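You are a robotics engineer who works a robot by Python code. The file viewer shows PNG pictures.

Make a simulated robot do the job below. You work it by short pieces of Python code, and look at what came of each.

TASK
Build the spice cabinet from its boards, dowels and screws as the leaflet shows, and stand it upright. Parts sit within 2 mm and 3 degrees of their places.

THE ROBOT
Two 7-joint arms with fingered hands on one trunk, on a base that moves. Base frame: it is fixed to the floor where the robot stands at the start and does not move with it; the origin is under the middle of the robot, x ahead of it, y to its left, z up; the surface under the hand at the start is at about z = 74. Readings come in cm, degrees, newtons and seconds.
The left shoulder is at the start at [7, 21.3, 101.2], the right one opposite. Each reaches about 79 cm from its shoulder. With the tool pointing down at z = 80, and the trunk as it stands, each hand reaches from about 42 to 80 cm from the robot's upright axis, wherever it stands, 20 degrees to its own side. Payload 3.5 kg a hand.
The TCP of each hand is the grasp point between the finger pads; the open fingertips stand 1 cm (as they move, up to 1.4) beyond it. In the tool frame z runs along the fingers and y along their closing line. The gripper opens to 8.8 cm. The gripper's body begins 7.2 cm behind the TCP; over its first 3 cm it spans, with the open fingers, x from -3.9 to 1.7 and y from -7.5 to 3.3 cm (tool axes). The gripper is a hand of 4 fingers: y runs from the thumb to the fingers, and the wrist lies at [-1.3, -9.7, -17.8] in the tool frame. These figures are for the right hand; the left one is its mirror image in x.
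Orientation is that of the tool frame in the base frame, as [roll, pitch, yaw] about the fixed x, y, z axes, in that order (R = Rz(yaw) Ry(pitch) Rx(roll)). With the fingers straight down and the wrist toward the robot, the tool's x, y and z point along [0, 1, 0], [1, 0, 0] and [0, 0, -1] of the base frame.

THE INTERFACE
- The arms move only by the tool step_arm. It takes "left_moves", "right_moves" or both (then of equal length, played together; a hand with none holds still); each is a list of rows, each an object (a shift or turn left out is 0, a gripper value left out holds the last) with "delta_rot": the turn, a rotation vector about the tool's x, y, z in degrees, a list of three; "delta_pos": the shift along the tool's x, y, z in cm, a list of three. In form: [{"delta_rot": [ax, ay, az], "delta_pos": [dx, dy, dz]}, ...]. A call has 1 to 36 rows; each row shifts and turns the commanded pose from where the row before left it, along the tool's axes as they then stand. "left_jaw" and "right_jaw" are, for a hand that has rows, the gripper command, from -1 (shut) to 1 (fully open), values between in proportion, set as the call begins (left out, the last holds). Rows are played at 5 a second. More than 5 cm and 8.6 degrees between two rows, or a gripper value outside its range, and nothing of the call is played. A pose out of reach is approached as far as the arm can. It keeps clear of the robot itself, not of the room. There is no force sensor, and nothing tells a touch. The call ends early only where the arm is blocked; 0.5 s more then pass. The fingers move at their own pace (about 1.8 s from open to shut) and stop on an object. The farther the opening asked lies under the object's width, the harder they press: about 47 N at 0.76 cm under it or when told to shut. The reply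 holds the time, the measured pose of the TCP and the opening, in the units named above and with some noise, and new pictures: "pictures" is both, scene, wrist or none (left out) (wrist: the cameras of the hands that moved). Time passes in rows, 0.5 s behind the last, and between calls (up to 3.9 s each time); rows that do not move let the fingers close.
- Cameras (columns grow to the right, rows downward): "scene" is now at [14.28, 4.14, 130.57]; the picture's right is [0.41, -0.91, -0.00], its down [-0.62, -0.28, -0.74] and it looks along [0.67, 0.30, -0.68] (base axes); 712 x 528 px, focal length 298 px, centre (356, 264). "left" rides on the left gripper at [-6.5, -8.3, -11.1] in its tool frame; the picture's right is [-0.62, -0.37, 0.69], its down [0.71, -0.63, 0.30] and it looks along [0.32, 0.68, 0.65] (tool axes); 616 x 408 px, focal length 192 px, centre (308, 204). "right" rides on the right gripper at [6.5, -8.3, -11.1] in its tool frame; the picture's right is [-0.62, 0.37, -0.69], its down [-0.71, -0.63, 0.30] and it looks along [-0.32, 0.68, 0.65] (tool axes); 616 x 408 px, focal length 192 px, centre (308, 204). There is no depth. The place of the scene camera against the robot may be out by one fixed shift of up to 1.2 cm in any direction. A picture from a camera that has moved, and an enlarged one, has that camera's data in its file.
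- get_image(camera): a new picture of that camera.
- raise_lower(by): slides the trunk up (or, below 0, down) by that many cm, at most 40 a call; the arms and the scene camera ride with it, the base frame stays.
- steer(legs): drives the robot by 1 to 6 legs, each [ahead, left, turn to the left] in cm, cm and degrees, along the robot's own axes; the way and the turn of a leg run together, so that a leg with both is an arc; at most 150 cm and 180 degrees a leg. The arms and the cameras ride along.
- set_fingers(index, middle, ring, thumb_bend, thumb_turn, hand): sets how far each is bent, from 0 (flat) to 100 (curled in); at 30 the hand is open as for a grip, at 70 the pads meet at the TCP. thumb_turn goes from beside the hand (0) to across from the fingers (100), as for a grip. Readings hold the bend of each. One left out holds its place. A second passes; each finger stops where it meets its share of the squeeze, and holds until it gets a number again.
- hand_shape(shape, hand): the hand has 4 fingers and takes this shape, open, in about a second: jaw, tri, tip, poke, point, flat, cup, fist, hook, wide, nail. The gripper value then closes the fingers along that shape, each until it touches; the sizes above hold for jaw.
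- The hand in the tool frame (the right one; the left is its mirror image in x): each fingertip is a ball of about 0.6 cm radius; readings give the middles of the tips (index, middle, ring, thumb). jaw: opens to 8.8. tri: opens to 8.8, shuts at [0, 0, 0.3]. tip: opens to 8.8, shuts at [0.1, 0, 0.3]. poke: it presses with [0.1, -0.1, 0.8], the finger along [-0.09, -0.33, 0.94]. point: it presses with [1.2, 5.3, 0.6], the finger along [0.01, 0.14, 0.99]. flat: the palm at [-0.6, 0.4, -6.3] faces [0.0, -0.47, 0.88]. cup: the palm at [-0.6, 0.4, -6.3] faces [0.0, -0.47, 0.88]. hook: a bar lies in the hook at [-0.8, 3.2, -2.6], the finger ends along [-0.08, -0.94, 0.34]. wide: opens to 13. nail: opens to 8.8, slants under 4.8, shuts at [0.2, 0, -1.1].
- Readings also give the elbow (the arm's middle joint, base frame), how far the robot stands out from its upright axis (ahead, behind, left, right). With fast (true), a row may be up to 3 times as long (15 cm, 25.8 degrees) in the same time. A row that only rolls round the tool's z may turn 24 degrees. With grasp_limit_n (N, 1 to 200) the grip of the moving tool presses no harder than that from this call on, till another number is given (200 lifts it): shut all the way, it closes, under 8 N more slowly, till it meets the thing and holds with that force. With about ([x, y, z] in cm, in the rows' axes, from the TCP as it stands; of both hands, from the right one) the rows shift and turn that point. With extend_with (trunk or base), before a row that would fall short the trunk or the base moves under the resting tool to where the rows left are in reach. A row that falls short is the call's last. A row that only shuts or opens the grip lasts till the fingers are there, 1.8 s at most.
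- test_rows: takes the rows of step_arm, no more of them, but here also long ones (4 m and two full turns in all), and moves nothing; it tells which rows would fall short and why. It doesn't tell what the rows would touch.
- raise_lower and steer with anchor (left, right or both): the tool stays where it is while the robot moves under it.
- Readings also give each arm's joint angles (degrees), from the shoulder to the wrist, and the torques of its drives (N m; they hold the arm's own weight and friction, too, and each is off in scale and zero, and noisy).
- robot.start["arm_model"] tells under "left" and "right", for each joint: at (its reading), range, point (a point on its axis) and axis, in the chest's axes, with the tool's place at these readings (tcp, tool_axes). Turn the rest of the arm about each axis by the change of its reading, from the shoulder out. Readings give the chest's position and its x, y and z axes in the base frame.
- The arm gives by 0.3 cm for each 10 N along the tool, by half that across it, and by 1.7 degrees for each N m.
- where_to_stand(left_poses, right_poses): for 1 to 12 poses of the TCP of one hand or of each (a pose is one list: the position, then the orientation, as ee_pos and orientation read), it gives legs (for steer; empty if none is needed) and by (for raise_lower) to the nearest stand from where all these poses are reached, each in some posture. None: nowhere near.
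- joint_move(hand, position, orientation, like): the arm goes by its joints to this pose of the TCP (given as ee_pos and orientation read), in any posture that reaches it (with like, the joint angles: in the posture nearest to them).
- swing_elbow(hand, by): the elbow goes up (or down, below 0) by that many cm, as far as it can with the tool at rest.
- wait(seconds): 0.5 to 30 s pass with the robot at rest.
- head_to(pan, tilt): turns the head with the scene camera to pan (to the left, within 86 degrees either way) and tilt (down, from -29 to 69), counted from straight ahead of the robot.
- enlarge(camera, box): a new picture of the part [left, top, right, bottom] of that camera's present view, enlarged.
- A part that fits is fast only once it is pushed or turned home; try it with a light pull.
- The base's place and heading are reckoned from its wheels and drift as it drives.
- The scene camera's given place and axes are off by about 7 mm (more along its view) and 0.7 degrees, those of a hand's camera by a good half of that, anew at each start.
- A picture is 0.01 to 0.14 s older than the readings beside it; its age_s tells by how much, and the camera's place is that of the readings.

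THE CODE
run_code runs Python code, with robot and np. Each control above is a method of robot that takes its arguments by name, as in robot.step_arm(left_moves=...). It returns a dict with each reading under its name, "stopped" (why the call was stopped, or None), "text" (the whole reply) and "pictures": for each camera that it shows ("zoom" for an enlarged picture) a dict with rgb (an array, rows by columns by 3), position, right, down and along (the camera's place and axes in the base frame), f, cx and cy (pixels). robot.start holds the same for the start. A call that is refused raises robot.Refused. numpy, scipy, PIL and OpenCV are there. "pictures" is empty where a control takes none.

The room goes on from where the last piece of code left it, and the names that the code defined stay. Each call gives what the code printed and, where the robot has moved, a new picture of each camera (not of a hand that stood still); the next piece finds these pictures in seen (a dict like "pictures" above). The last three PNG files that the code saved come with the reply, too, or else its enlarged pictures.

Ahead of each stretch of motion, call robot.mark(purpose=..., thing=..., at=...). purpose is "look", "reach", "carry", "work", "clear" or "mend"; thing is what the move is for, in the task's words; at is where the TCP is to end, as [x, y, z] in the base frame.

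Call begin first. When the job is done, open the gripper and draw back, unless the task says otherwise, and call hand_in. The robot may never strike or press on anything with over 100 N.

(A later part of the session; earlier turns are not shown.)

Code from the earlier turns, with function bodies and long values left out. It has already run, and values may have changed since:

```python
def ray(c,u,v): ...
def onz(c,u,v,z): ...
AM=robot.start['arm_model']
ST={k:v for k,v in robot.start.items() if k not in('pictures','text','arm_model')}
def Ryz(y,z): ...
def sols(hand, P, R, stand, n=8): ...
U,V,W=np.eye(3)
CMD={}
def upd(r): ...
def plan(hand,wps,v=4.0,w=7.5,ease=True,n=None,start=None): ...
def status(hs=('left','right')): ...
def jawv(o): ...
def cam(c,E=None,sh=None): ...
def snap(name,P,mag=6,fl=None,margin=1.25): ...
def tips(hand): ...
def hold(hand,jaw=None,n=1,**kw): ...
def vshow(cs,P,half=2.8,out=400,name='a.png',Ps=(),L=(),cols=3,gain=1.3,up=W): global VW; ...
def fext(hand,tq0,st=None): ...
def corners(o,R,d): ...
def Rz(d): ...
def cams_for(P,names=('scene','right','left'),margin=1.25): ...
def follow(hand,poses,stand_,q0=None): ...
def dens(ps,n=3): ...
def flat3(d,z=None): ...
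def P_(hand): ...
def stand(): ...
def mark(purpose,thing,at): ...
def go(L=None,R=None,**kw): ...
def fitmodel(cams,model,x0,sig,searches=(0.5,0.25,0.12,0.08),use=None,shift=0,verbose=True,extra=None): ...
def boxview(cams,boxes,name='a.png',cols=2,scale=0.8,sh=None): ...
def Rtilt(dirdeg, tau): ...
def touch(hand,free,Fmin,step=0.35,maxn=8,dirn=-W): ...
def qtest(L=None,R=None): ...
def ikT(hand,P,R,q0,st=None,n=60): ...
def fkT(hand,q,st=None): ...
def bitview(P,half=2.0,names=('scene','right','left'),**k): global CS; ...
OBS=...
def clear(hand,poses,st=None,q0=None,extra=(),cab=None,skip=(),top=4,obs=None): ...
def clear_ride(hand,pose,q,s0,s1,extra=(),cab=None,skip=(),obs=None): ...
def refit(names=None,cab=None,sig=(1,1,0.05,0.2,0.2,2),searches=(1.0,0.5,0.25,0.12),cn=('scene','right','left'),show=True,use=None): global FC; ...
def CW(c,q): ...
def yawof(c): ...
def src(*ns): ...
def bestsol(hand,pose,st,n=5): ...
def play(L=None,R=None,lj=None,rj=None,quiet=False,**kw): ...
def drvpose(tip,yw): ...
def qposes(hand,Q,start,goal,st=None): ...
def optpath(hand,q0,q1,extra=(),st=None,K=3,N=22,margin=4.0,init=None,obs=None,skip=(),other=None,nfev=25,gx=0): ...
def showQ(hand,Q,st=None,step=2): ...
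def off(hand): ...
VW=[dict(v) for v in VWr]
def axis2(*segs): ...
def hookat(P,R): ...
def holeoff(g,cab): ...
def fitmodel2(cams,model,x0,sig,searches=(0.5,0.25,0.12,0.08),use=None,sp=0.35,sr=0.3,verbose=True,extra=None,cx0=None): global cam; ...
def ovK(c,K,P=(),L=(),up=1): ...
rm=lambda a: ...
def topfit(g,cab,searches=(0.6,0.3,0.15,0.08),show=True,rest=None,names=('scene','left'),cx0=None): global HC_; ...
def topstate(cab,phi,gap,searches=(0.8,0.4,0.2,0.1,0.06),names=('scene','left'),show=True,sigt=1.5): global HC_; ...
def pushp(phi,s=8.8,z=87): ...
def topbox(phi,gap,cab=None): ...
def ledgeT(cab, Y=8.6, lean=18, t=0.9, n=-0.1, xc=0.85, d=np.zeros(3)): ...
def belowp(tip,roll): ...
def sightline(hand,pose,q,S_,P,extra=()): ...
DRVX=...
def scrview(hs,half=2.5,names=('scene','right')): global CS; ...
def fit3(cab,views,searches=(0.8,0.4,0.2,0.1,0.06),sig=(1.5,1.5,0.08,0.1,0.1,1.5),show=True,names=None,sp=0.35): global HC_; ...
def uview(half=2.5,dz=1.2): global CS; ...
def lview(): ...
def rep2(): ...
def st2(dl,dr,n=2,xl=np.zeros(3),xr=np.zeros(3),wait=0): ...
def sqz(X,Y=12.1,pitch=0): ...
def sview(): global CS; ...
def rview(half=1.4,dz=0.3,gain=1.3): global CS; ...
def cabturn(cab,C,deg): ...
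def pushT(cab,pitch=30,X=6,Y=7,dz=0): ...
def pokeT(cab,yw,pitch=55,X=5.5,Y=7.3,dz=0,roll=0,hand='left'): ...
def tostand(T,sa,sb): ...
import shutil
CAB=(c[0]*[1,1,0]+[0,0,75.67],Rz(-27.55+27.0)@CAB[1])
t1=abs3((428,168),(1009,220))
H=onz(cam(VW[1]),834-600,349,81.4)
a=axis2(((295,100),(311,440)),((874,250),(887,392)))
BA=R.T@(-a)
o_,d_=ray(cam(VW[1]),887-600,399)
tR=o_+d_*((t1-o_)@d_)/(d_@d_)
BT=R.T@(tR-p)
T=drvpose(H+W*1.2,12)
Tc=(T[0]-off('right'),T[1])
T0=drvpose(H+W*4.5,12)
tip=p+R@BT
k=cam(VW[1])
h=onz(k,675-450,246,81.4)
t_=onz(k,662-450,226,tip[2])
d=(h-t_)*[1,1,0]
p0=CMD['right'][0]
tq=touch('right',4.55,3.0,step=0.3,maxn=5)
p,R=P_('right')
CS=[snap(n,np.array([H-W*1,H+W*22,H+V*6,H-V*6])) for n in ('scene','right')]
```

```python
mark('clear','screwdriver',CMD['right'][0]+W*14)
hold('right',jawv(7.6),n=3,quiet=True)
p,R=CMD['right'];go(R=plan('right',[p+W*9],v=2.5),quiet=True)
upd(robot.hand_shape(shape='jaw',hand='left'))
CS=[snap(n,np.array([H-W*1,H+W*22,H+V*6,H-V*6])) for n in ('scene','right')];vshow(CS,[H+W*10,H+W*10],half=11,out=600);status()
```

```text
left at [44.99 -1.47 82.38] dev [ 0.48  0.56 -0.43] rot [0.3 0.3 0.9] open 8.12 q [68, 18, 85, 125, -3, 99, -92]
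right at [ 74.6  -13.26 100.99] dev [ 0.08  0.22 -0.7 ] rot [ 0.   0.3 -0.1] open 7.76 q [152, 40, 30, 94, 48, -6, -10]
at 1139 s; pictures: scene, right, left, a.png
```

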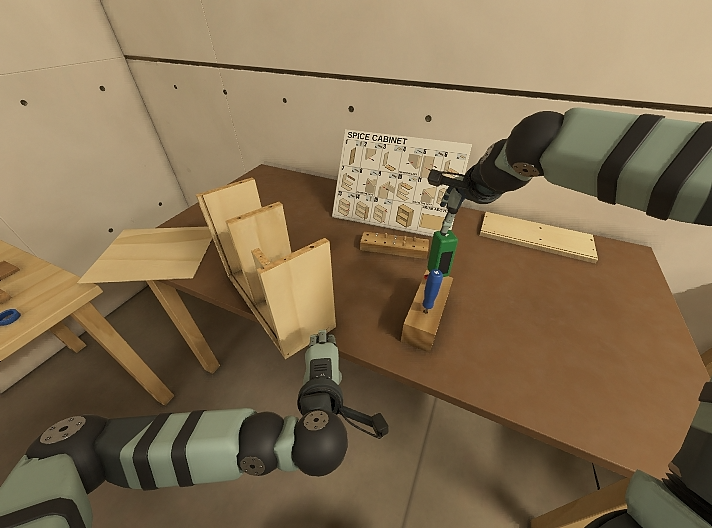

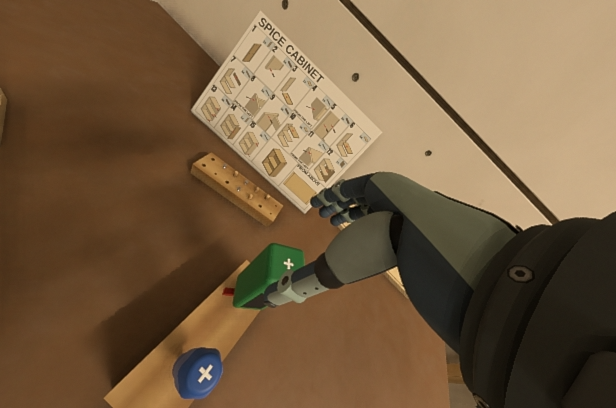

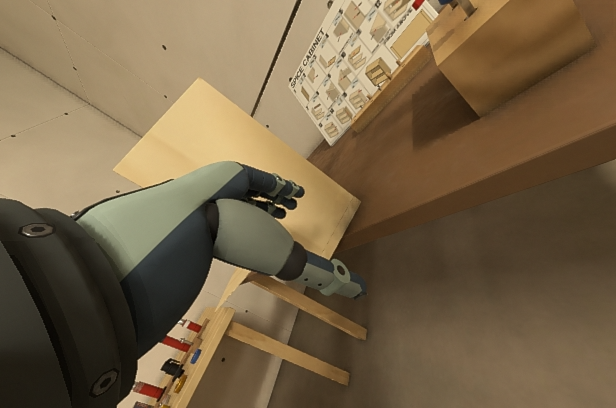

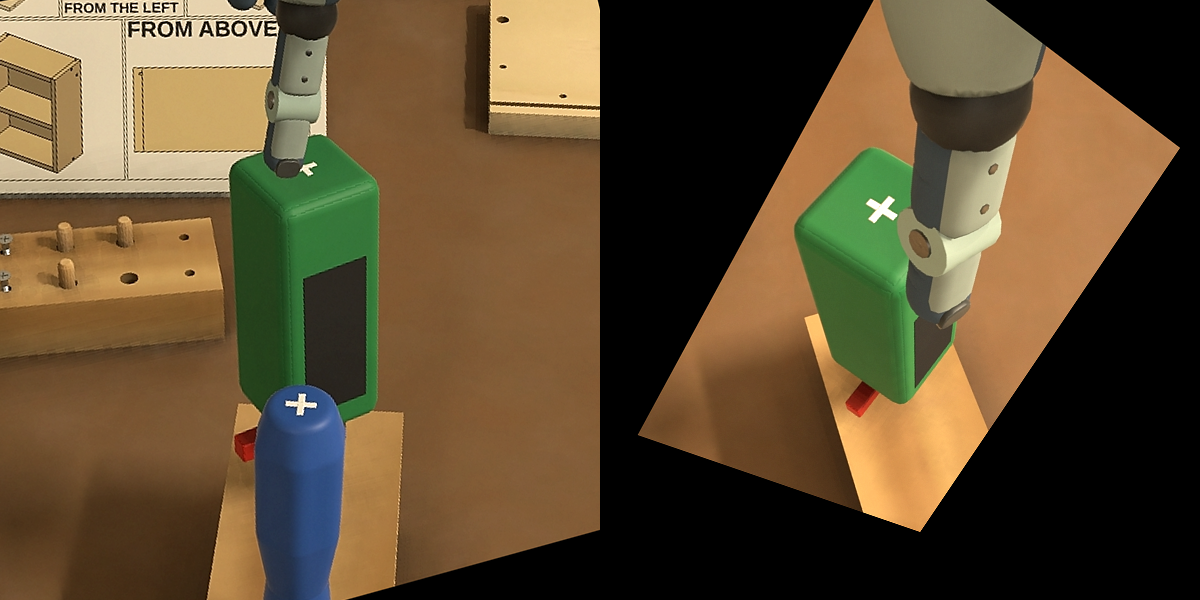

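```python
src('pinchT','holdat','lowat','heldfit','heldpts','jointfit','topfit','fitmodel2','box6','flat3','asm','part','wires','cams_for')
CC=CW(CAB,(0,7-15.6,12))[:2];CABf=cabturn(CAB,CC,-90-yawof(CAB));print(CC,CABf[0])
def panT(cab,Xb,ysg,tilt=0,Z=17,depth=2.8):
    # Xb: height of the panel's lower edge
    Zc_,Yc_=cab[1][:,2],cab[1][:,1];a=np.radians(tilt)
    return (CW(cab,(Xb+26.1-depth,13.05,Z)),Ryz(Yc_*ysg,-W*np.cos(a)-Zc_*np.sin(a)))
for hd,ysg,sts in (('left',-1,[(22,30,0,127.5),(22,40,0,127.5),(20,45,-20,127.5),(18,20,10,127.5)]),('right',1,[(22,40,0,127.5),(22,45,20,127.5),(22,30,30,127.5),(22,20,45,127.5)]),('left',1,[(22,10,45,127.5)])):
    for st in sts:
        for tl in (0,25):
            f=follow(hd,dens([panT(CABf,x,ysg,tl) for x in (27,15,2)],2),st);print(hd,ysg,st,tl,f and (f[0],f[1].astype(int).tolist(),f[2].astype(int).tolist()))
```

```text
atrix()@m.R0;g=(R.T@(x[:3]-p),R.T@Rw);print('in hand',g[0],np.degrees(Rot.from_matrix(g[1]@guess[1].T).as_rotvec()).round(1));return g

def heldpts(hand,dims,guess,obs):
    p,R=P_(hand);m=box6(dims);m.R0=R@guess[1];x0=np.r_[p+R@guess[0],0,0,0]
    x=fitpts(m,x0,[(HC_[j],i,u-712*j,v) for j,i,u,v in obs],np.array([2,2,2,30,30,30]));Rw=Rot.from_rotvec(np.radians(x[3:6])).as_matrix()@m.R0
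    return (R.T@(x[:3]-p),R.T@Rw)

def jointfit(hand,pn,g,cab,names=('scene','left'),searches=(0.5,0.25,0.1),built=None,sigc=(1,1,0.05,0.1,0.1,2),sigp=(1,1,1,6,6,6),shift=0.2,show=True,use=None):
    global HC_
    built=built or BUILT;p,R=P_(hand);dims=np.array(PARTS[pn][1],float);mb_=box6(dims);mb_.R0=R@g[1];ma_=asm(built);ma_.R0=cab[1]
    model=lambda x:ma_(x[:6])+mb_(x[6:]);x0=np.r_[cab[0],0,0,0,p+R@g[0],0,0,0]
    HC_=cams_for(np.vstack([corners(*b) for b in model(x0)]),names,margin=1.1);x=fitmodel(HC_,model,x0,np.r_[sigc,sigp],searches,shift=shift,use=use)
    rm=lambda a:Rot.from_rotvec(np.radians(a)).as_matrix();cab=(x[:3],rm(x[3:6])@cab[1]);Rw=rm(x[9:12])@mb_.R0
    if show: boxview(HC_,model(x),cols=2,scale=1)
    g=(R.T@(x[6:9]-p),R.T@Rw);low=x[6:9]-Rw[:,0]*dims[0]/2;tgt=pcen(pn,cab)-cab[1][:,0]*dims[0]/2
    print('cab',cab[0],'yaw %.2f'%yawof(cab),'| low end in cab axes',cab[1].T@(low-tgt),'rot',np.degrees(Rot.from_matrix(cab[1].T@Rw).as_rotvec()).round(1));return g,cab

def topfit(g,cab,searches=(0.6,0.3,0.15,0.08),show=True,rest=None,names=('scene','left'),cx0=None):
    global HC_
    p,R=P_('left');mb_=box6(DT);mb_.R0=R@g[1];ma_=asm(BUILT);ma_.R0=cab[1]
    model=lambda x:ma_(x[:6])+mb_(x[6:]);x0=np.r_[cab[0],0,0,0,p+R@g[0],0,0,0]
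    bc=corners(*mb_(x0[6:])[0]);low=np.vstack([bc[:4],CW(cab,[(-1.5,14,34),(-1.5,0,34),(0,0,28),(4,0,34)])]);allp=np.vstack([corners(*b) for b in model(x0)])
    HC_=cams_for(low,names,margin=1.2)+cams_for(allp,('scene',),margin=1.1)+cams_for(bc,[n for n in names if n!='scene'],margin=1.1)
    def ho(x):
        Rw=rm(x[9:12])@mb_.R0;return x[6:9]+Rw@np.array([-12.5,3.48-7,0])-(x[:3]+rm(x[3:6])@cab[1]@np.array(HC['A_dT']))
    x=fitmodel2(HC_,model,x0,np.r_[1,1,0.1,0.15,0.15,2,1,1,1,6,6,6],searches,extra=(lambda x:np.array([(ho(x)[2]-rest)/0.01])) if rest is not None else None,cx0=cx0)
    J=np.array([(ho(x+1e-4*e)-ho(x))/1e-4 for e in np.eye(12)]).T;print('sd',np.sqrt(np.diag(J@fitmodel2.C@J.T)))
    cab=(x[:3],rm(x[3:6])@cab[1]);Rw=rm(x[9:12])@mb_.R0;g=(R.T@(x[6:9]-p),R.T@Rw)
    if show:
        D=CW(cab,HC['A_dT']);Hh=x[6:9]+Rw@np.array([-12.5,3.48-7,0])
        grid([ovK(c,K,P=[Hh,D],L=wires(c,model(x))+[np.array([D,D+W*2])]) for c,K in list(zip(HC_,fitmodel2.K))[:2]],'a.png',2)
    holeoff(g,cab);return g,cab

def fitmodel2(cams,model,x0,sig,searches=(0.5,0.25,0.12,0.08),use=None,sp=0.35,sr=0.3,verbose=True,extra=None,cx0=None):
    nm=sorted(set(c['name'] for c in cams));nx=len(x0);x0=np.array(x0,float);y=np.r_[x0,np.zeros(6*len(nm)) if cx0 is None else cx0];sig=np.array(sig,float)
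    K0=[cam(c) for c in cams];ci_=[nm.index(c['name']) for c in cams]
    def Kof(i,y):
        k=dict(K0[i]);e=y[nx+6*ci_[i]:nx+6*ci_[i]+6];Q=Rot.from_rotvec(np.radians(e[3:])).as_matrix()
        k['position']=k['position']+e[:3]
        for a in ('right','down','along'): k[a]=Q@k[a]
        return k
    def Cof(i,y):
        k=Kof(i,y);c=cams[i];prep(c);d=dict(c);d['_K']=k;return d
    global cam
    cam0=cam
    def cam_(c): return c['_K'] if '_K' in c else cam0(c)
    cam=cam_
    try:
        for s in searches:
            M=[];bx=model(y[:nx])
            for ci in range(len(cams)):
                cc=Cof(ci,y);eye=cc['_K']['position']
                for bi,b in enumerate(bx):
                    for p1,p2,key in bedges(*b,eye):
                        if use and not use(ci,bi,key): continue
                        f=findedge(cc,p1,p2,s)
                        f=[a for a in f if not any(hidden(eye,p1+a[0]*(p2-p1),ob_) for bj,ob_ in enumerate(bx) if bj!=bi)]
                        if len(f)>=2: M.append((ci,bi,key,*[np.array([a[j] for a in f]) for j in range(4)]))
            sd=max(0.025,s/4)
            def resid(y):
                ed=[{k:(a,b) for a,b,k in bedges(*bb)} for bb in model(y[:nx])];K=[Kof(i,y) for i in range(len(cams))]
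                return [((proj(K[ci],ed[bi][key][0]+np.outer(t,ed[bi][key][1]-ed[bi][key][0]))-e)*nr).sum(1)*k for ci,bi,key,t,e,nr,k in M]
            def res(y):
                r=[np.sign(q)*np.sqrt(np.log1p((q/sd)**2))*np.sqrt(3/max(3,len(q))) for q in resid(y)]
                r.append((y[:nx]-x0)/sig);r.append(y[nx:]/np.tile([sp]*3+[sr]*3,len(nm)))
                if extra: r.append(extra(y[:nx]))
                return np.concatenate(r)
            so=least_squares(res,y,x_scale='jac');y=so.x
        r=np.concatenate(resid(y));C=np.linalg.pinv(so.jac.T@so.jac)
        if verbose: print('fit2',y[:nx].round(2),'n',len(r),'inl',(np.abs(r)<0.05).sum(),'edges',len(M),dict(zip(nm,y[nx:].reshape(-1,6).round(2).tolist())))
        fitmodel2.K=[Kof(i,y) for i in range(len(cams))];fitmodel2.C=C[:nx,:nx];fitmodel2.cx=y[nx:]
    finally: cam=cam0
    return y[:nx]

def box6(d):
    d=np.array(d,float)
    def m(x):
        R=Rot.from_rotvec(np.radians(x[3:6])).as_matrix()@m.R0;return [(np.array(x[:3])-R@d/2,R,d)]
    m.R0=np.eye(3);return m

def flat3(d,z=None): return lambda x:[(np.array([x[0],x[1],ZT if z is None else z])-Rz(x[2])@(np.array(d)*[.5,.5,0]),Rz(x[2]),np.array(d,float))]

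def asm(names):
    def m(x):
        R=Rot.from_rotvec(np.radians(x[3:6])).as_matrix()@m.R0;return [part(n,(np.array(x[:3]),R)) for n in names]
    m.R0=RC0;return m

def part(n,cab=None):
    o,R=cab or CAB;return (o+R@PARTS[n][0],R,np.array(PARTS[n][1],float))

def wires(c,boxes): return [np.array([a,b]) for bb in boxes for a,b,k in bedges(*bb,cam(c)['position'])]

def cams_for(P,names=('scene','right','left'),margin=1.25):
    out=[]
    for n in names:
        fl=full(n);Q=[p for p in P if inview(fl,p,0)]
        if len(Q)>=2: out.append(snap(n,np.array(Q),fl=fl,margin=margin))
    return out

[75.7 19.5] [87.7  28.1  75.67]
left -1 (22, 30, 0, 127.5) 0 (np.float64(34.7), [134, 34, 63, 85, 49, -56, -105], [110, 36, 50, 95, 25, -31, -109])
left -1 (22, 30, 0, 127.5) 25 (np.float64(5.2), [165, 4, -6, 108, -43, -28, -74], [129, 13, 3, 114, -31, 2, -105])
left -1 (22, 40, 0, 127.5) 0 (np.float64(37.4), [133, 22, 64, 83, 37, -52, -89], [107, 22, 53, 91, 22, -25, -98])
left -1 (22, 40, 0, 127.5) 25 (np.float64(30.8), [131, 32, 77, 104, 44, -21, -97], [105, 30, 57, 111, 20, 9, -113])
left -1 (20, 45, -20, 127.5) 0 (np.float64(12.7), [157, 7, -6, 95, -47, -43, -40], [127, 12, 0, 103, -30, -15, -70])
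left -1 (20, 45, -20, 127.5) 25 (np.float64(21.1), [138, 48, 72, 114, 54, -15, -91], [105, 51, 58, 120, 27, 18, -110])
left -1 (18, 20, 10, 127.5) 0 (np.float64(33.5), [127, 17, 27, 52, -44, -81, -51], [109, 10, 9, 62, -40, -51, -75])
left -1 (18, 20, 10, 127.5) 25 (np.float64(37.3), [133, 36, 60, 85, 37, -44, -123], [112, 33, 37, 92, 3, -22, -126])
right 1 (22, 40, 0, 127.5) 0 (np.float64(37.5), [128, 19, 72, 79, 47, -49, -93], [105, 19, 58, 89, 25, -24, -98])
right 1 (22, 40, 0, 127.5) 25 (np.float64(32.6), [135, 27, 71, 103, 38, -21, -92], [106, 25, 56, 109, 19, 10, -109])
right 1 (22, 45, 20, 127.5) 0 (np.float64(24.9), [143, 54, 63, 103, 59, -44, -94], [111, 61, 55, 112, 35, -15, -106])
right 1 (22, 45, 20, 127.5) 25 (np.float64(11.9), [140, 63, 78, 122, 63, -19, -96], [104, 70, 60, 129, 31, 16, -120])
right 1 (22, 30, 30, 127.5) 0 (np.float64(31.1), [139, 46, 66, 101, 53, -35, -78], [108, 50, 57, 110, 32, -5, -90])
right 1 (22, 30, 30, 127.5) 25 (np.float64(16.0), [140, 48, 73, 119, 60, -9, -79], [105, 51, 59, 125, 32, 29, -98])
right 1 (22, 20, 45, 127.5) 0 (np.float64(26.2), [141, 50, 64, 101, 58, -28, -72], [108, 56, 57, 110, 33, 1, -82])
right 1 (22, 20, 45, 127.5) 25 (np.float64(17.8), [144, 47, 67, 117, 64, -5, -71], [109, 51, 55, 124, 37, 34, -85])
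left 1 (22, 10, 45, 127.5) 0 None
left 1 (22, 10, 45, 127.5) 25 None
at 1139 s; pictures: none, as the robot has not moved
```

```python
def arcpose(d,dz=0): return pokeT(cabturn(CAB0,CC,-d),32-32*d/62.5,62,dz=dz)
CAB0=CAB
o=off('left')
wp=[arcpose(0,1.5)]+[arcpose(d) for d in (2,8,15,22)]
wp=[(p-o*[1,1,0.5],R) for p,R in wp]
L=plan('left',wp,v=1.8);print(len(L),[w[0].round(1) for w in wp])
for d in (0,10,22): 
    cb=cabturn(CAB0,CC,-d);clear('left',[arcpose(d)],cab=cb)
    p,R=arcpose(d);print([ (cb[1].T@(p+R@np.array(t)-cb[0])).round(1).tolist() for t in ([-.5,4.9,.2],[.9,5,.3],[2.3,5,0],[0,-5,.1],[3.3,5.6,-2.5],[3.9,3.3,-7])])
print(qtest(L))
```

```text
12 [array([46.6,  1.8, 79.3]), array([46.8,  4. , 79.3]), array([45.5,  6.9, 79.3]), array([44.4, 10.3, 79.3]), array([43.8, 13.9, 79.3])]
left ikerr 0.0 [(2.3, 'top', 'hand', 0), (4.0, 'rail', 'hand', 0), (5.0, 'A', 'tcp', 0), (6.3, 'table', 'tcp', 0)] q [68, 23, 83, 116, -3, 86, -90]
[[5.5, 6.2, 35.4], [5.5, 7.3, 34.6], [5.8, 8.6, 34.0], [1.0, 11.0, 42.7], [8.3, 9.8, 34.1], [11.1, 12.4, 37.3]]
left ikerr 0.0 [(2.6, 'top', 'hand', 0), (4.3, 'rail', 'hand', 0), (5.1, 'A', 'tcp', 0), (8.0, 'table', 'tcp', 0)] q [69, 36, 84, 120, -1, 72, -91]
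[[5.5, 6.1, 35.3], [5.5, 7.3, 34.6], [5.8, 8.6, 34.1], [1.0, 10.3, 43.0], [8.3, 9.8, 34.3], [11.1, 12.1, 37.8]]
left ikerr 0.0 [(2.9, 'top', 'hand', 0), (4.7, 'rail', 'hand', 0), (5.2, 'A', 'tcp', 0), (9.2, 'table', 'tcp', 0)] q [66, 48, 91, 118, 5, 53, -94]
[[5.5, 6.0, 35.2], [5.5, 7.3, 34.6], [5.8, 8.7, 34.3], [1.0, 9.5, 43.3], [8.3, 9.8, 34.5], [11.1, 11.8, 38.2]]
(True, 'every row is in reach ')
at 1139 s; pictures: scene
```

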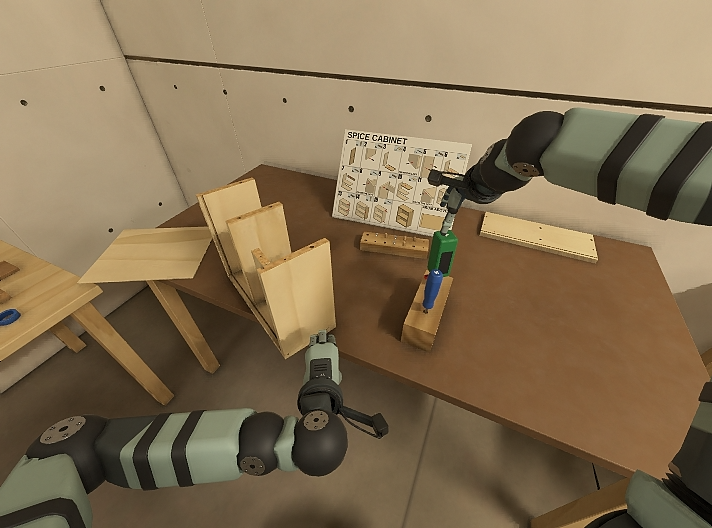

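```python
mark('work','cabinet, pushed fully onto the table',arcpose(62.5)[0])
tq=np.array(ST['left_joint torques']);play(L=L,quiet=True);status(('left',))
def refit2(c0,s=(3,3,0.05,0.1,0.1,10),se=(2.5,1.5,0.8,0.4,0.2,0.1),cn=('scene',)):
    c=refit(cab=c0,cn=cn,sig=s,searches=se);yw=yawof(c);c=(c[0]*[1,1,0]+[0,0,75.67],Rz(yw-yawof(CAB0))@CAB0[1]);print(c[0]);return c
c1=refit2(cabturn(CAB0,CC,-20))
```

```text
left at [43.8  14.37 78.93] dev [ 0.03  0.44 -0.37] rot [0.4 0.4 0.5] open 8.29 q [72, 48, 83, 120, 3, 55, -91]
fit [76.71 38.02 75.74  0.06  0.01  7.35] n 355 inl 305 edges 26 sd [0.03 0.03 0.02 0.04 0.04 0.03] shift 
yaw -40.21
[76.71 38.02 75.67]
at 1142 s; pictures: scene, left, a.png
```

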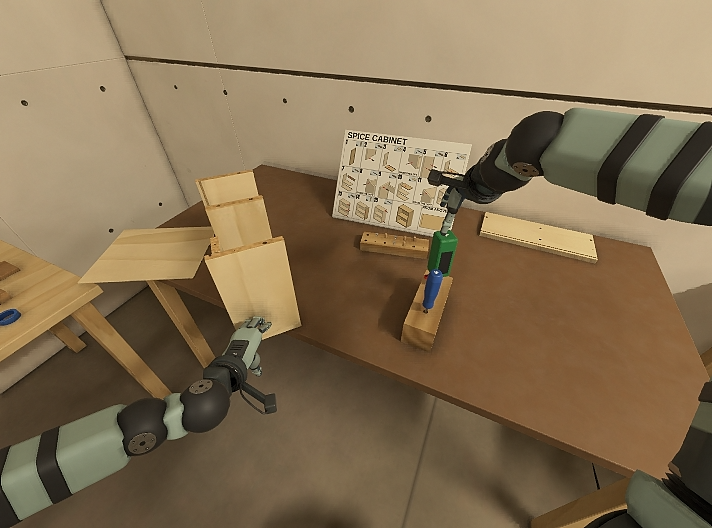

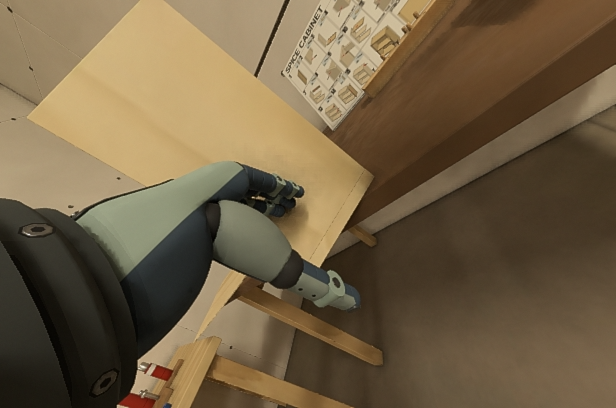

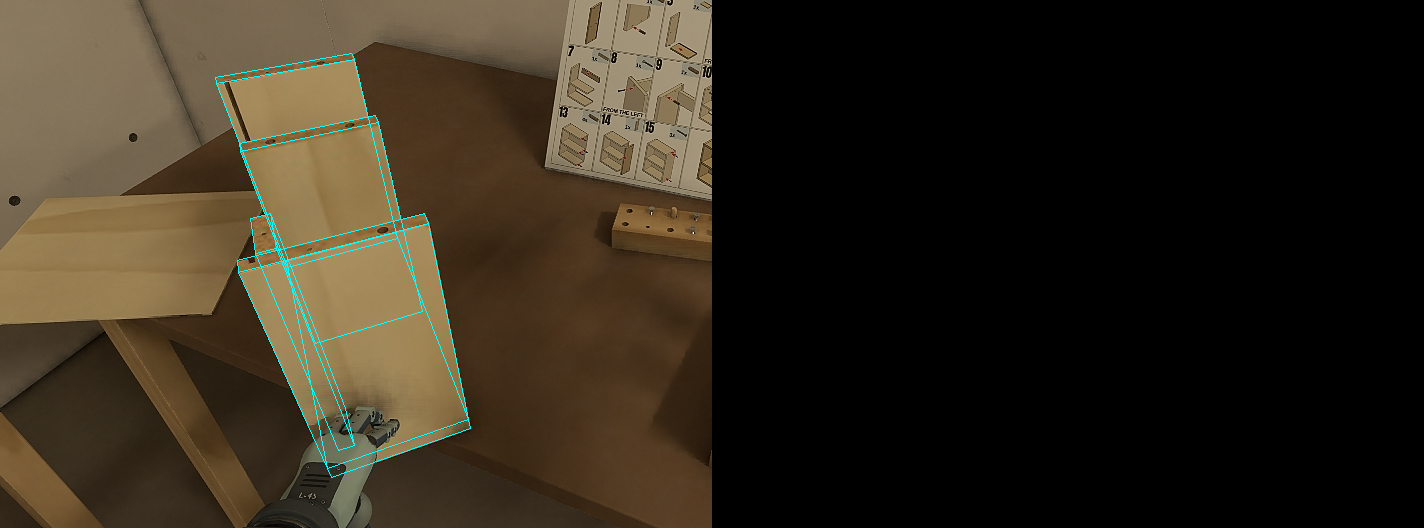

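```python
def trail(cab,s,dth,Za=-1.0,n=8):
    out=[];c=cab
    for i in range(n):
        A=CW(c,(0,7,Za));c=cabturn(c,A[:2],dth/n/2);c=(c[0]-c[1][:,2]*s/n,c[1]);A=CW(c,(0,7,Za));c=cabturn(c,A[:2],dth/n/2);out.append(c)
    return out
def pushpath(cab,cs,yw1):
    p,R=CMD['left'];t=np.array([1.6,5,0.15]);k=cab[1].T@(p+R@t-cab[0]);y0=np.degrees(np.arctan2(R[1,1],R[0,1]));out=[]
    for i,c in enumerate(cs):
        Q=Rz((yw1-y0)*(i+1)/len(cs))@R;out.append((CW(c,k)-Q@t,Q))
    return out
nP=np.array([-np.sin(np.radians(29)),np.cos(np.radians(29)),0])
def rep(c): print('yaw %.1f'%yawof(c),'corners',[CW(c,(0,y,z))[:2].round(1).tolist() for y,z in((14,0),(14,34),(0,34))],'panel gap',[round(14.6-CW(c,(0,14,z))@nP,1) for z in (0,34)])
print([ (c1[1].T@(t-c1[0])).round(1).tolist() for t in tips('left')])
cs=trail(c1,7,-19);rep(c1);rep(cs[-1]);L=plan('left',pushpath(c1,cs,14),v=1.8);print(len(L),L[-1][0],qtest(L))
play(L=L,quiet=True);status(('left',));c2=refit2(cs[-1]);rep(c2);print([ (c2[1].T@(t-c2[0])).round(1).tolist() for t in tips('left')])
```

```text
[[5.3, 7.3, 35.7], [5.4, 8.4, 34.9], [5.5, 9.8, 34.3], [0.8, 12.0, 43.1]]
yaw -40.2 corners [[66.0, 47.1], [44.1, 21.1], [54.8, 12.1]] panel gap [np.float64(5.5), np.float64(17.5)]
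yaw -59.2 corners [[72.9, 53.3], [43.7, 35.9], [50.8, 23.9]] panel gap [np.float64(3.3), np.float64(4.4)]
10 [41.53 28.32 79.3 ] (True, 'every row is in reach ')
left at [41.2  28.88 78.98] dev [-0.33  0.55 -0.32] rot [0.5 0.1 0.6] open 8.29 q [76, 60, 83, 100, 5, 17, -94]
fit [80.92 38.72 75.69 -0.09 -0.01 -7.64] n 157 inl 72 edges 15 sd [0.03 0.04 0.03 0.06 0.05 0.08] shift 
yaw -66.84
[80.92 38.72 75.67]
yaw -66.8 corners [[75.4, 51.6], [44.2, 38.2], [49.7, 25.3]] panel gap [np.float64(6.0), np.float64(2.6)]
[[5.4, 5.4, 36.1], [5.4, 6.7, 35.8], [5.6, 8.3, 35.7], [0.8, 7.2, 44.7]]
at 1144 s; pictures: scene, left, a.png
```

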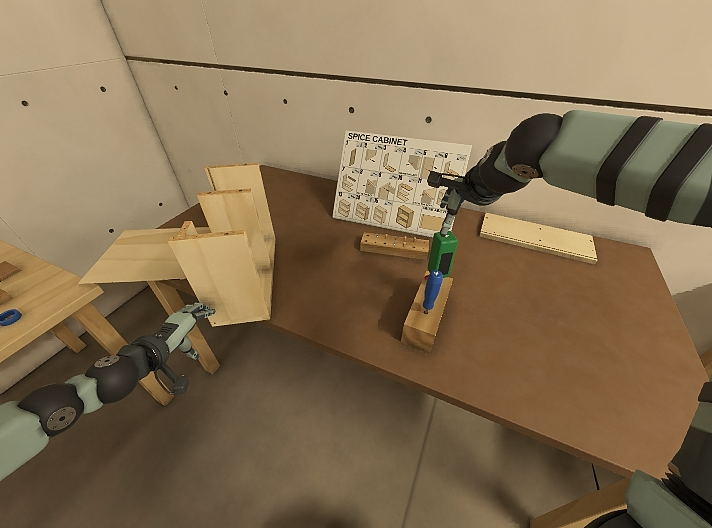

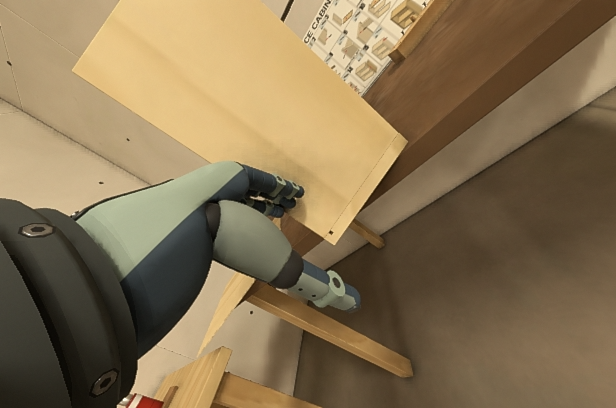

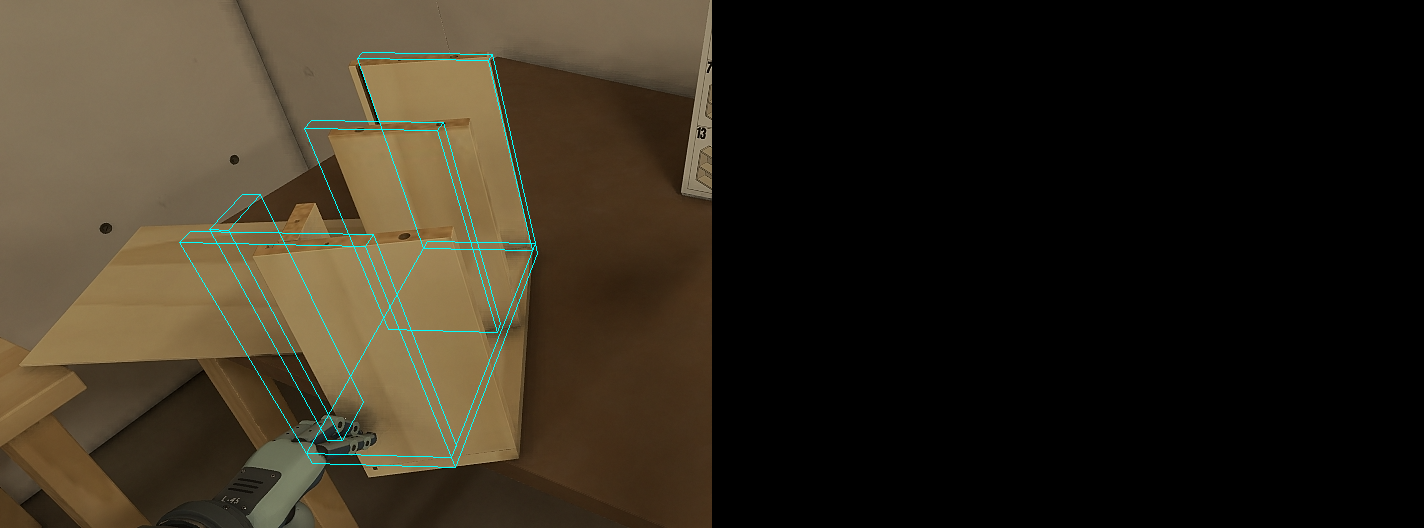

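```python
k=cam(FC[0]);a=onz(k,369,476,74.17);b=onz(k,519,458,74.17);e=onz(k,349,67,100.67);print(a,b,e)
Zd=(a-e)*[1,1,0];yw=np.degrees(np.arctan2(Zd[1],Zd[0]))+90;Rc=Rz(yw-yawof(CAB0))@CAB0[1];c=((a-Rc@np.array([0,14,34]))*[1,1,0]+[0,0,75.67],Rc)
c2=refit2(c,s=(1,1,0.05,0.1,0.1,3),se=(0.8,0.4,0.2,0.1));rep(c2);print([ (c2[1].T@(t-c2[0])).round(1).tolist() for t in tips('left')])
```

```text
[45.39 32.15 74.17] [53.23 20.51 74.17] [ 72.12  50.22 100.67]
fit [81.2  39.72 75.74  0.02  0.06  0.43] n 597 inl 418 edges 36 sd [0.02 0.02 0.02 0.03 0.03 0.03] shift 
yaw -55.51
[81.2  39.72 75.67]
yaw -55.5 corners [[73.3, 51.3], [45.3, 32.0], [53.2, 20.5]] panel gap [np.float64(5.3), np.float64(8.5)]
[[5.4, 11.7, 35.1], [5.4, 13.0, 34.6], [5.6, 14.5, 34.1], [0.8, 15.2, 43.2]]
at 1144 s; pictures: a.png
```

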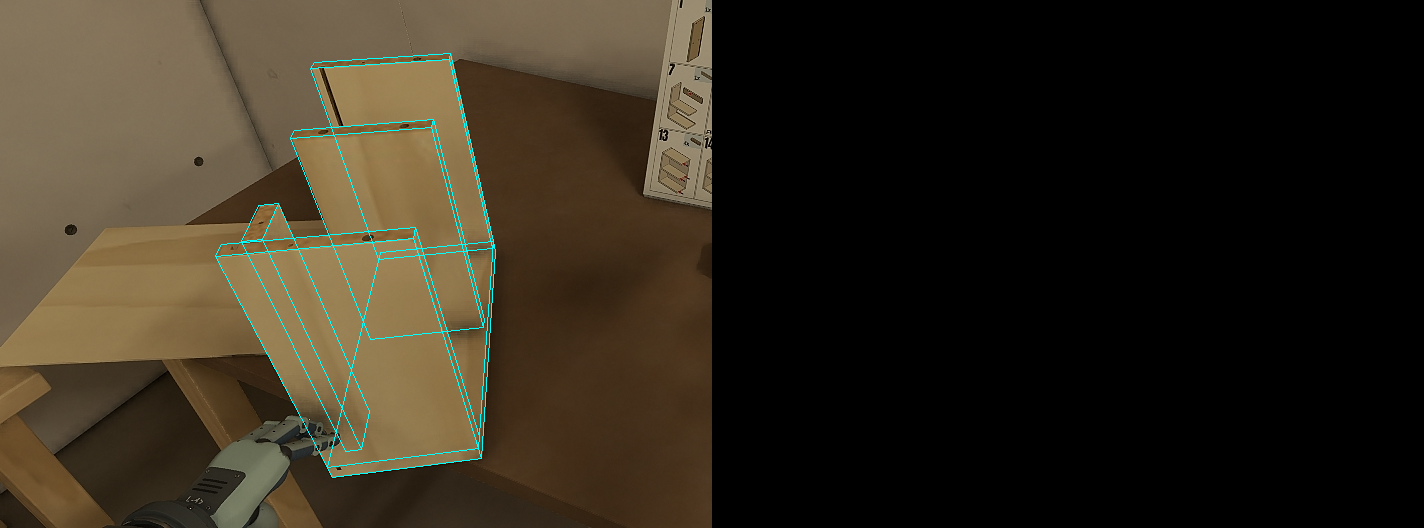

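```python
p,R=CMD['left'];Y2,Z2=c2[1][:,1],c2[1][:,2]
cs=trail(c2,11.5,-6.5);rep(cs[-1])
Rn=Rz(8)@R;t=np.array([1.6,5,0.15]);k=c2[1].T@(p+R@t-c2[0])+np.array([0,-3.0,0.1]);print(k)
wp=[(CW(c2,k+[0,1.2,0.5])-Rn@t,Rn)]+[(CW(c,k)-Rn@t,Rn) for c in cs]
L=plan('left',wp,v=1.8);print(len(L),L[-1][0],qtest(L));print(L[-1][0]+L[-1][1]@np.array([0,-5,0.1]))
play(L=L,quiet=True);status(('left',));c3=refit2(cs[-1],s=(1.5,1.5,0.05,0.1,0.1,4),se=(1.5,0.8,0.4,0.2,0.1));rep(c3);print([ (c3[1].T@(t-c3[0])).round(1).tolist() for t in tips('left')])
```

```text
yaw -62.0 corners [[83.7, 57.7], [53.7, 41.8], [60.3, 29.4]] panel gap [np.float64(4.7), np.float64(4.1)]
[ 5.84 10.   34.49]
11 [51.58 34.85 79.3 ] (True, 'every row is in reach ')
[47.53 33.21 76.86]
left at [51.23 35.61 78.83] dev [-0.35  0.77 -0.47] rot [0.1 0.3 1.1] open 8.27 q [78, 38, 86, 68, 10, 14, -89]
fit [89.42 44.49 75.74 -0.13  0.1   1.76] n 152 inl 52 edges 19 sd [0.04 0.04 0.03 0.06 0.05 0.06] shift 
yaw -60.25
[89.42 44.49 75.67]
yaw -60.2 corners [[82.5, 56.6], [53.0, 39.8], [59.9, 27.6]] panel gap [np.float64(5.0), np.float64(5.5)]
[[5.2, 10.3, 33.2], [5.2, 11.7, 33.0], [5.4, 13.0, 32.8], [0.7, 11.8, 41.9]]
at 1147 s; pictures: scene, left, a.png
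```

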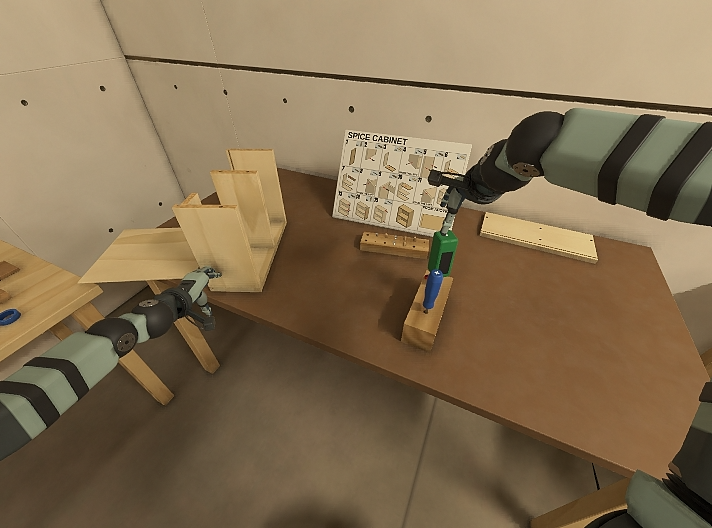

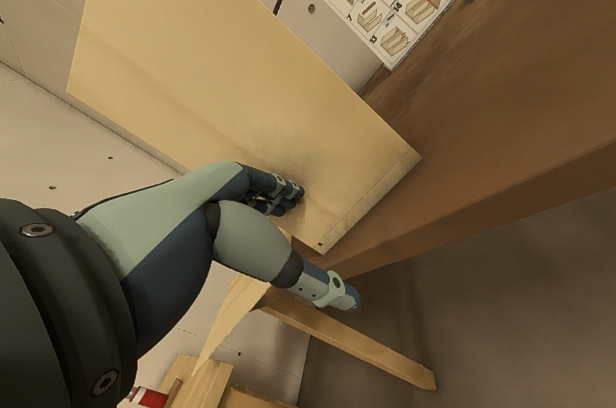

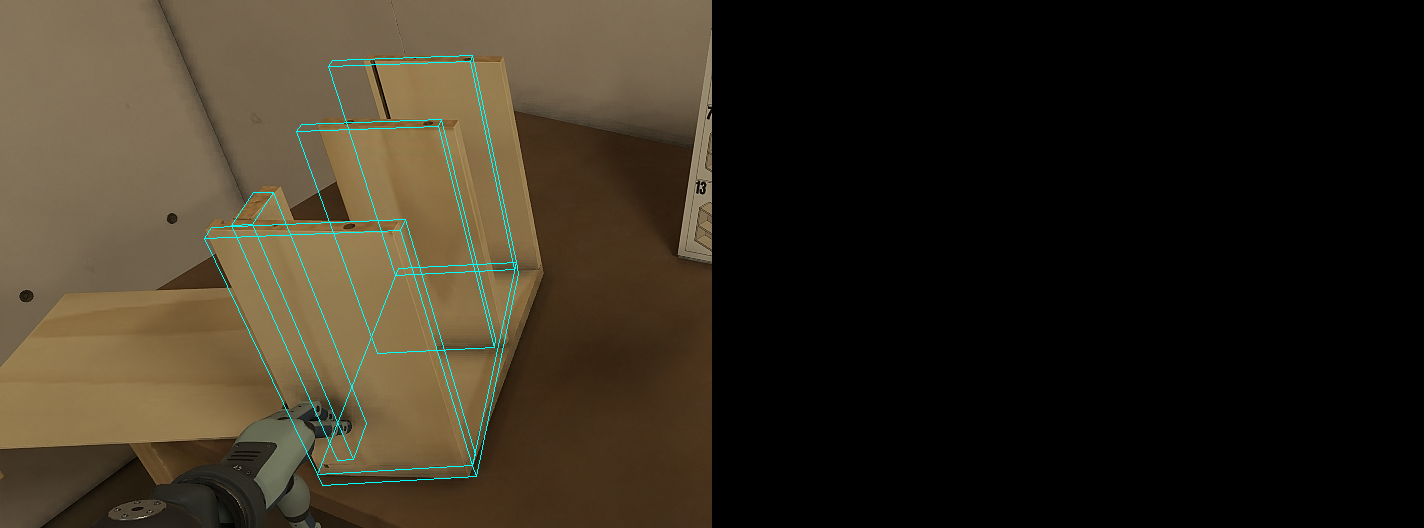

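```python
k=cam(FC[0]);b=onz(k,542,276,74.17);a=onz(k,477,476,74.17);print(a,b)
Zd=(a-b)*[1,1,0];yw=np.degrees(np.arctan2(Zd[1],Zd[0]))+90;Rc=Rz(yw-yawof(CAB0))@CAB0[1];c=((a-Rc@np.array([0,0,34]))*[1,1,0]+[0,0,75.67],Rc)
c3=refit2(c,s=(1,1,0.05,0.1,0.1,3),se=(0.8,0.4,0.2,0.1));rep(c3);print([ (c3[1].T@(t-c3[0])).round(1).tolist() for t in tips('left')])
shutil.copy('a.png','s1.png')
DP=np.array([26.1,32.1,0.3]);mP=flat3(DP);PCs=cams_for(corners(*mP([61,68.7,29])[0]),('scene',));xP=fitmodel(PCs,mP,[61,68.7,29],(2,2,3),(1.5,0.8,0.4,0.2));boxview(PCs,mP(xP),cols=1,scale=1);print(corners(*mP(xP)[0])[:,:2].round(1).tolist())
```

```text
[60.11 27.72 74.17] [90.21 41.55 74.17]
fit [90.77 41.77 75.69  0.08  0.07 -1.42] n 600 inl 495 edges 35 sd [0.02 0.02 0.02 0.03 0.03 0.03] shift 
yaw -66.74
[90.77 41.77 75.67]
yaw -66.7 corners [[85.2, 54.6], [54.0, 41.2], [59.5, 28.3]] panel gap [np.float64(8.1), np.float64(4.7)]
[[5.2, 9.5, 34.3], [5.2, 10.9, 34.3], [5.4, 12.3, 34.2], [0.7, 10.0, 43.1]]
fit [60.69 67.59 28.93] n 128 inl 86 edges 4 sd [0.04 0.07 0.29] shift 
[[57.0, 47.2], [57.0, 47.2], [41.5, 75.3], [41.5, 75.3], [79.9, 59.9], [79.9, 59.9], [64.3, 88.0], [64.3, 88.0]]
at 1147 s; pictures: s1.png, a.png
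```

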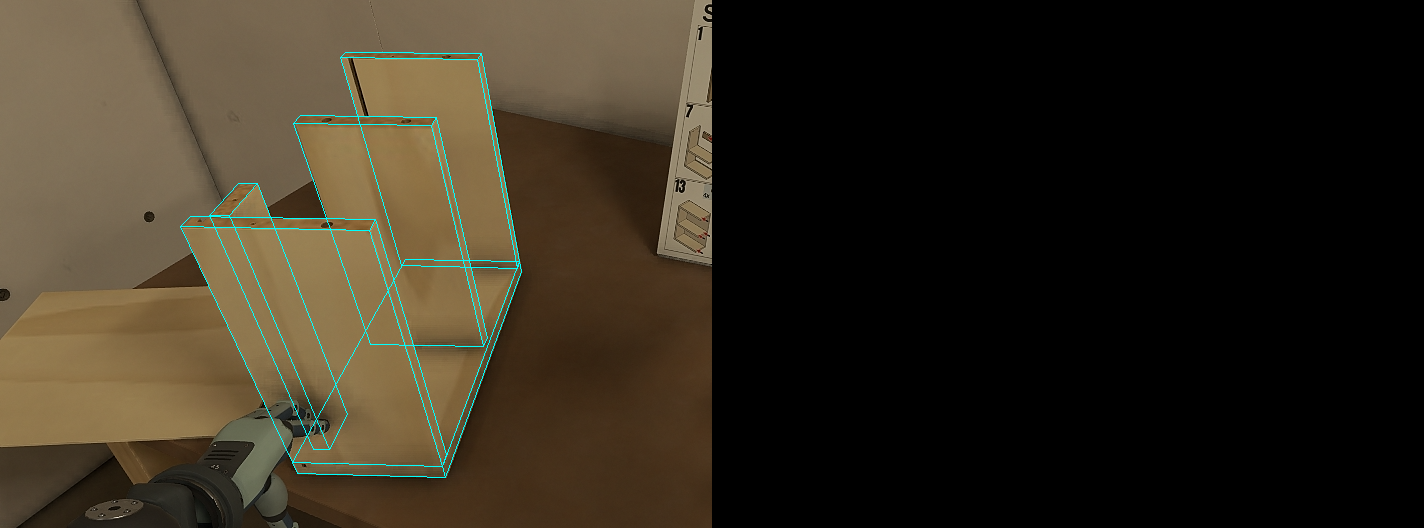

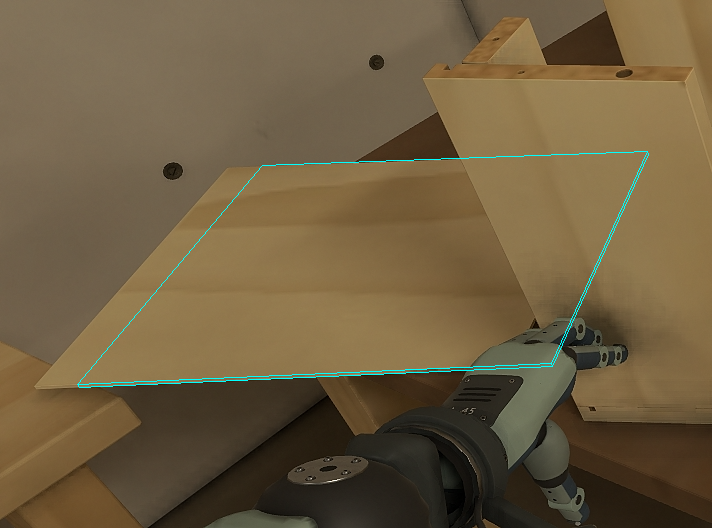

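```python
CAB=c3;Yc=CAB[1][:,1];Zc=CAB[1][:,2]
xP=fitmodel(PCs,mP,[60.69-2.7*0.485,67.59+2.7*0.875,29],(2,2,3),(0.8,0.4,0.2));print(corners(*mP(xP)[0])[::2,:2].round(1).tolist())
def panpick(x,side=3.0,depth=2.8,tau=78,dz=0,back=0):
    d=Rz(x[2])@U;l=Rz(x[2])@V;return (np.array([x[0],x[1],74.23+dz])+d*(-13.05+depth-back)+l*side,Rtilt(x[2],tau))
for st in [(17,27,23,127.5),(20,30,20,127.5),(17,33,15,127.5),(20,24,28,127.5),(22,32,10,127.5),(14,30,20,127.5)]:
    s=bestsol('left',panpick(xP),st);s2=bestsol('left',panpick(xP,back=6),st)
    f=follow('left',dens([panT(CAB,x,-1,0,Z=20) for x in (27,15,1)],2),st);print(st,s,s2,f and (f[0],f[1].astype(int).tolist(),f[2].astype(int).tolist()))
print(AM['left']['range'])
```

```text
fit [59.32 70.1  29.19] n 168 inl 91 edges 7 sd [0.02 0.04 0.16] shift 
[[55.8, 49.7], [40.1, 77.7], [78.5, 62.5], [62.9, 90.5]]
(17, 27, 23, 127.5) (57, [52, 39, 53, 87, -17, 50, 111]) (50, [18, 46, 90, 94, -34, 47, 70]) (np.float64(22.0), [134, 0, 21, 61, -43, -59, -36], [111, 0, 22, 72, -19, -33, -70])
(20, 30, 20, 127.5) (48, [13, 45, 99, 93, -32, 47, 68]) (35, [10, 46, 89, 97, -49, 48, 61]) (np.float64(38.0), [128, 18, 71, 78, 46, -48, -91], [103, 19, 57, 87, 24, -22, -96])
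(17, 33, 15, 127.5) (50, [51, 38, 47, 94, -24, 63, 114]) (28, [21, 42, 73, 96, -56, 57, 69]) (np.float64(39.8), [130, 17, 65, 76, 39, -49, -85], [104, 18, 55, 84, 22, -22, -92])
(20, 24, 28, 127.5) (56, [59, 37, 42, 86, -18, 47, 116]) (51, [33, 48, 70, 93, -32, 46, 82]) (np.float64(32.3), [128, 9, 64, 64, 40, -60, -97], [103, 11, 53, 74, 20, -35, -100])
(22, 32, 10, 127.5) (33, [13, 50, 84, 97, -51, 51, 72]) (27, [53, 20, 6, 100, -57, 83, 127]) (np.float64(32.9), [131, 34, 75, 95, 51, -39, -84], [104, 35, 59, 104, 28, -11, -94])
(14, 30, 20, 127.5) (45, [58, 33, 46, 87, -8, 55, 127]) (49, [33, 41, 69, 93, -35, 56, 85]) (np.float64(26.0), [131, 3, 39, 60, -7, -62, -59], [106, 3, 35, 67, -2, -36, -79])
[[-66.0, 170.0], [-23.0, 147.0], [-147.0, 147.0], [2.0, 144.0], [-84.0, 84.0], [-115.0, 115.0], [-172.0, 172.0]]
at 1147 s; pictures: none, as the robot has not moved
```

```python
S7=(19,30,20,127.4);s0=stand();qL=np.array(ST['left_joint angles'])
OBS['panel']=mP(xP)[0];OBS['drv']=(np.array([71.5,-17.6,81.]),np.eye(3),np.array([5.6,5.6,15.8]))
pre=panpick(xP,back=7,dz=10);pre0=tostand(pre,S7,s0);print(pre[0],pre0[0])
for s in sols('left',*pre,S7,n=8): print(s)
qa,e=ikT('left',*pre0,np.array([30,46,80,100,-34,47,80.]),s0);print(qa.round(),e)
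QL=optpath('left',qL,qa,st=s0);showQ('left',QL,s0,3);clear('left',[fkT('left',q,s0)[:2] for q in QL],s0,qL)
s1=s0[:3]+(S7[3],);clear_ride('left',tostand(pre,S7,s1),qa,s1,S7)
clear_ride('right',tostand(P_('right'),s0,s1),np.array(ST['right_joint angles']),s1,S7)
```

```text
[42.8  64.31 84.23] [18.38 14.21 61.27]
(17, array([  73.,   21.,   33.,  122.,   67.,   83., -145.]), array([ 39.,  70., 117.]))
(13, array([ 16.,  52.,  83., 121., -71.,  58.,  38.]), array([ 16.,  74., 108.]))
[ 10.  52.  89. 122. -69.  57.  35.] 9.951655915109015e-05
cost 22.3 [[60, 50, 88, 90, -12, 34, -56], [42, 54, 89, 104, -36, 50, -27], [26, 53, 89, 113, -56, 58, 1]]
[51. 35. 79.] x [-0.39  0.92  0.01] z [ 0.43  0.19 -0.88] el [ 8. 23. 99.] [78, 38, 86, 68, 10, 14, -89]
[47. 33. 76.] x [-0.58  0.72 -0.38] z [ 0.59  0.05 -0.81] el [ 3. 23. 96.] [68, 46, 87, 82, -2, 26, -69]
[43. 30. 73.] x [-0.61  0.37 -0.7 ] z [ 0.75 -0.02 -0.66] el [-1. 22. 93.] [58, 51, 88, 93, -15, 37, -51]
[38. 28. 70.] x [-0.48 -0.06 -0.88] z [ 0.88  0.02 -0.48] el [-3. 21. 91.] [47, 53, 89, 101, -29, 46, -35]
[33. 25. 68.] x [-0.22 -0.46 -0.86] z [ 0.94  0.15 -0.31] el [-6. 19. 89.] [37, 54, 89, 107, -42, 53, -20]
[28. 22. 65.] x [ 0.13 -0.73 -0.67] z [ 0.92  0.35 -0.2 ] el [-7. 17. 87.] [28, 53, 89, 112, -54, 57, -3]
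[23. 18. 63.] x [ 0.48 -0.8  -0.35] z [ 0.82  0.56 -0.15] el [-9. 15. 85.] [19, 52, 89, 117, -63, 58, 15]
[18. 14. 61.] x [ 0.76 -0.65  0.  ] z [ 0.64  0.74 -0.21] el [-11.  13.  84.] [10, 52, 89, 122, -69, 57, 35]
left ikerr 0.0 [(3.1, 'top', 'hand', 0), (3.9, 'table', 'tcp', 1), (4.9, 'rail', 'hand', 0), (5.2, 'A', 'tcp', 0)] q [12, 52, 87, 122, -70, 57, 36]
left ride [(9.7, 'panel', 'tcp', 13), (13.5, 'table', 'tcp', 13), (17.2, 'bench', 'hand', 13), (17.6, 'top', 'hand', 10)]
right ride [(24.0, 'leaf', 'tcp', 13), (26.4, 'drv', 'tcp', 1), (29.4, 'shelf', 'tcp', 13), (30.0, 'blue', 'tcp', 0)]
at 1147 s; pictures: none, as the robot has not moved
```

```python
FT={'left':[([-.5,4.9,.2],.7,'f'),([2.3,5,0],.7,'f'),([0,-5,.1],.7,'th'),([1,5.3,-3],1.0,'f2')],'right':[([.5,4.9,.2],.7,'f'),([-2.3,5,0],.7,'f'),([0,-5,.1],.7,'th'),([-1,5.3,-3],1.0,'f2')]}
S7=(17,29,21,127.4)
print(bestsol('left',panpick(xP),S7),follow('left',dens([panT(CAB,x,-1,0,Z=20) for x in (27,15,1)],2),S7)[:3])
pre=panpick(xP,back=9,dz=5,tau=66);pre0=tostand(pre,S7,s0);print(pre[0],pre0[0],sols('left',*pre,S7,n=6))
qa,e=ikT('left',*pre0,np.array([30,46,80,100,-34,47,80.]),s0);print(qa.round(),e)
p,R=CMD['left'];T1=(p+Zc*4,R);qb,_=ikT('left',*T1,qL,s0)
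QL=optpath('left',qb,qa,FT['left'],st=s0)
L=plan('left',[T1]+qposes('left',QL,T1,pre0,s0)[1:],v=4,w=7.8);print(len(L));clear('left',L[1:],extra=FT['left']);print(qtest(L))
s1=s0[:3]+(S7[3],);clear_ride('left',tostand(pre,S7,s1),qa,s1,S7,FT['left'])
```

```text
(55, [40, 43, 68, 89, -22, 52, 96]) (np.float64(33.9), array([129.,  11.,  62.,  66.,  37., -56., -90.]), array([103.,  13.,  53.,  76.,  20., -30., -96.]))
[41.05 63.33 79.23] [19.32 14.13 56.27] [(10, array([  83.,  -13.,   -2.,  116.,   18.,   59., -146.]), array([ 44.,  56., 121.])), (7, array([162., 140., -39., 116., -17.,  60.,  46.]), array([  5.,  66., 104.]))]
[ 31.  57.  82. 117. -10.  64.  93.] 9.677076474498211e-06
cost 22.5 [[73, 52, 74, 97, -5, 43, -43], [60, 54, 75, 108, -9, 63, 0], [45, 55, 79, 114, -9, 70, 47]]
28
left ikerr 0.0 [(4.4, 'top', 'f', 0), (5.5, 'table', 'f', 2), (6.2, 'rail', 'f', 0), (6.8, 'A', 'f', 1)] q [28, 57, 86, 117, -10, 64, 91]
(True, 'every row is in reach ')
left ride [(6.9, 'panel', 'tcp', 13), (12.0, 'table', 'f', 13), (13.9, 'bench', 'f', 13), (18.2, 'top', 'hand', 10)]
at 1147 s; pictures: scene
```

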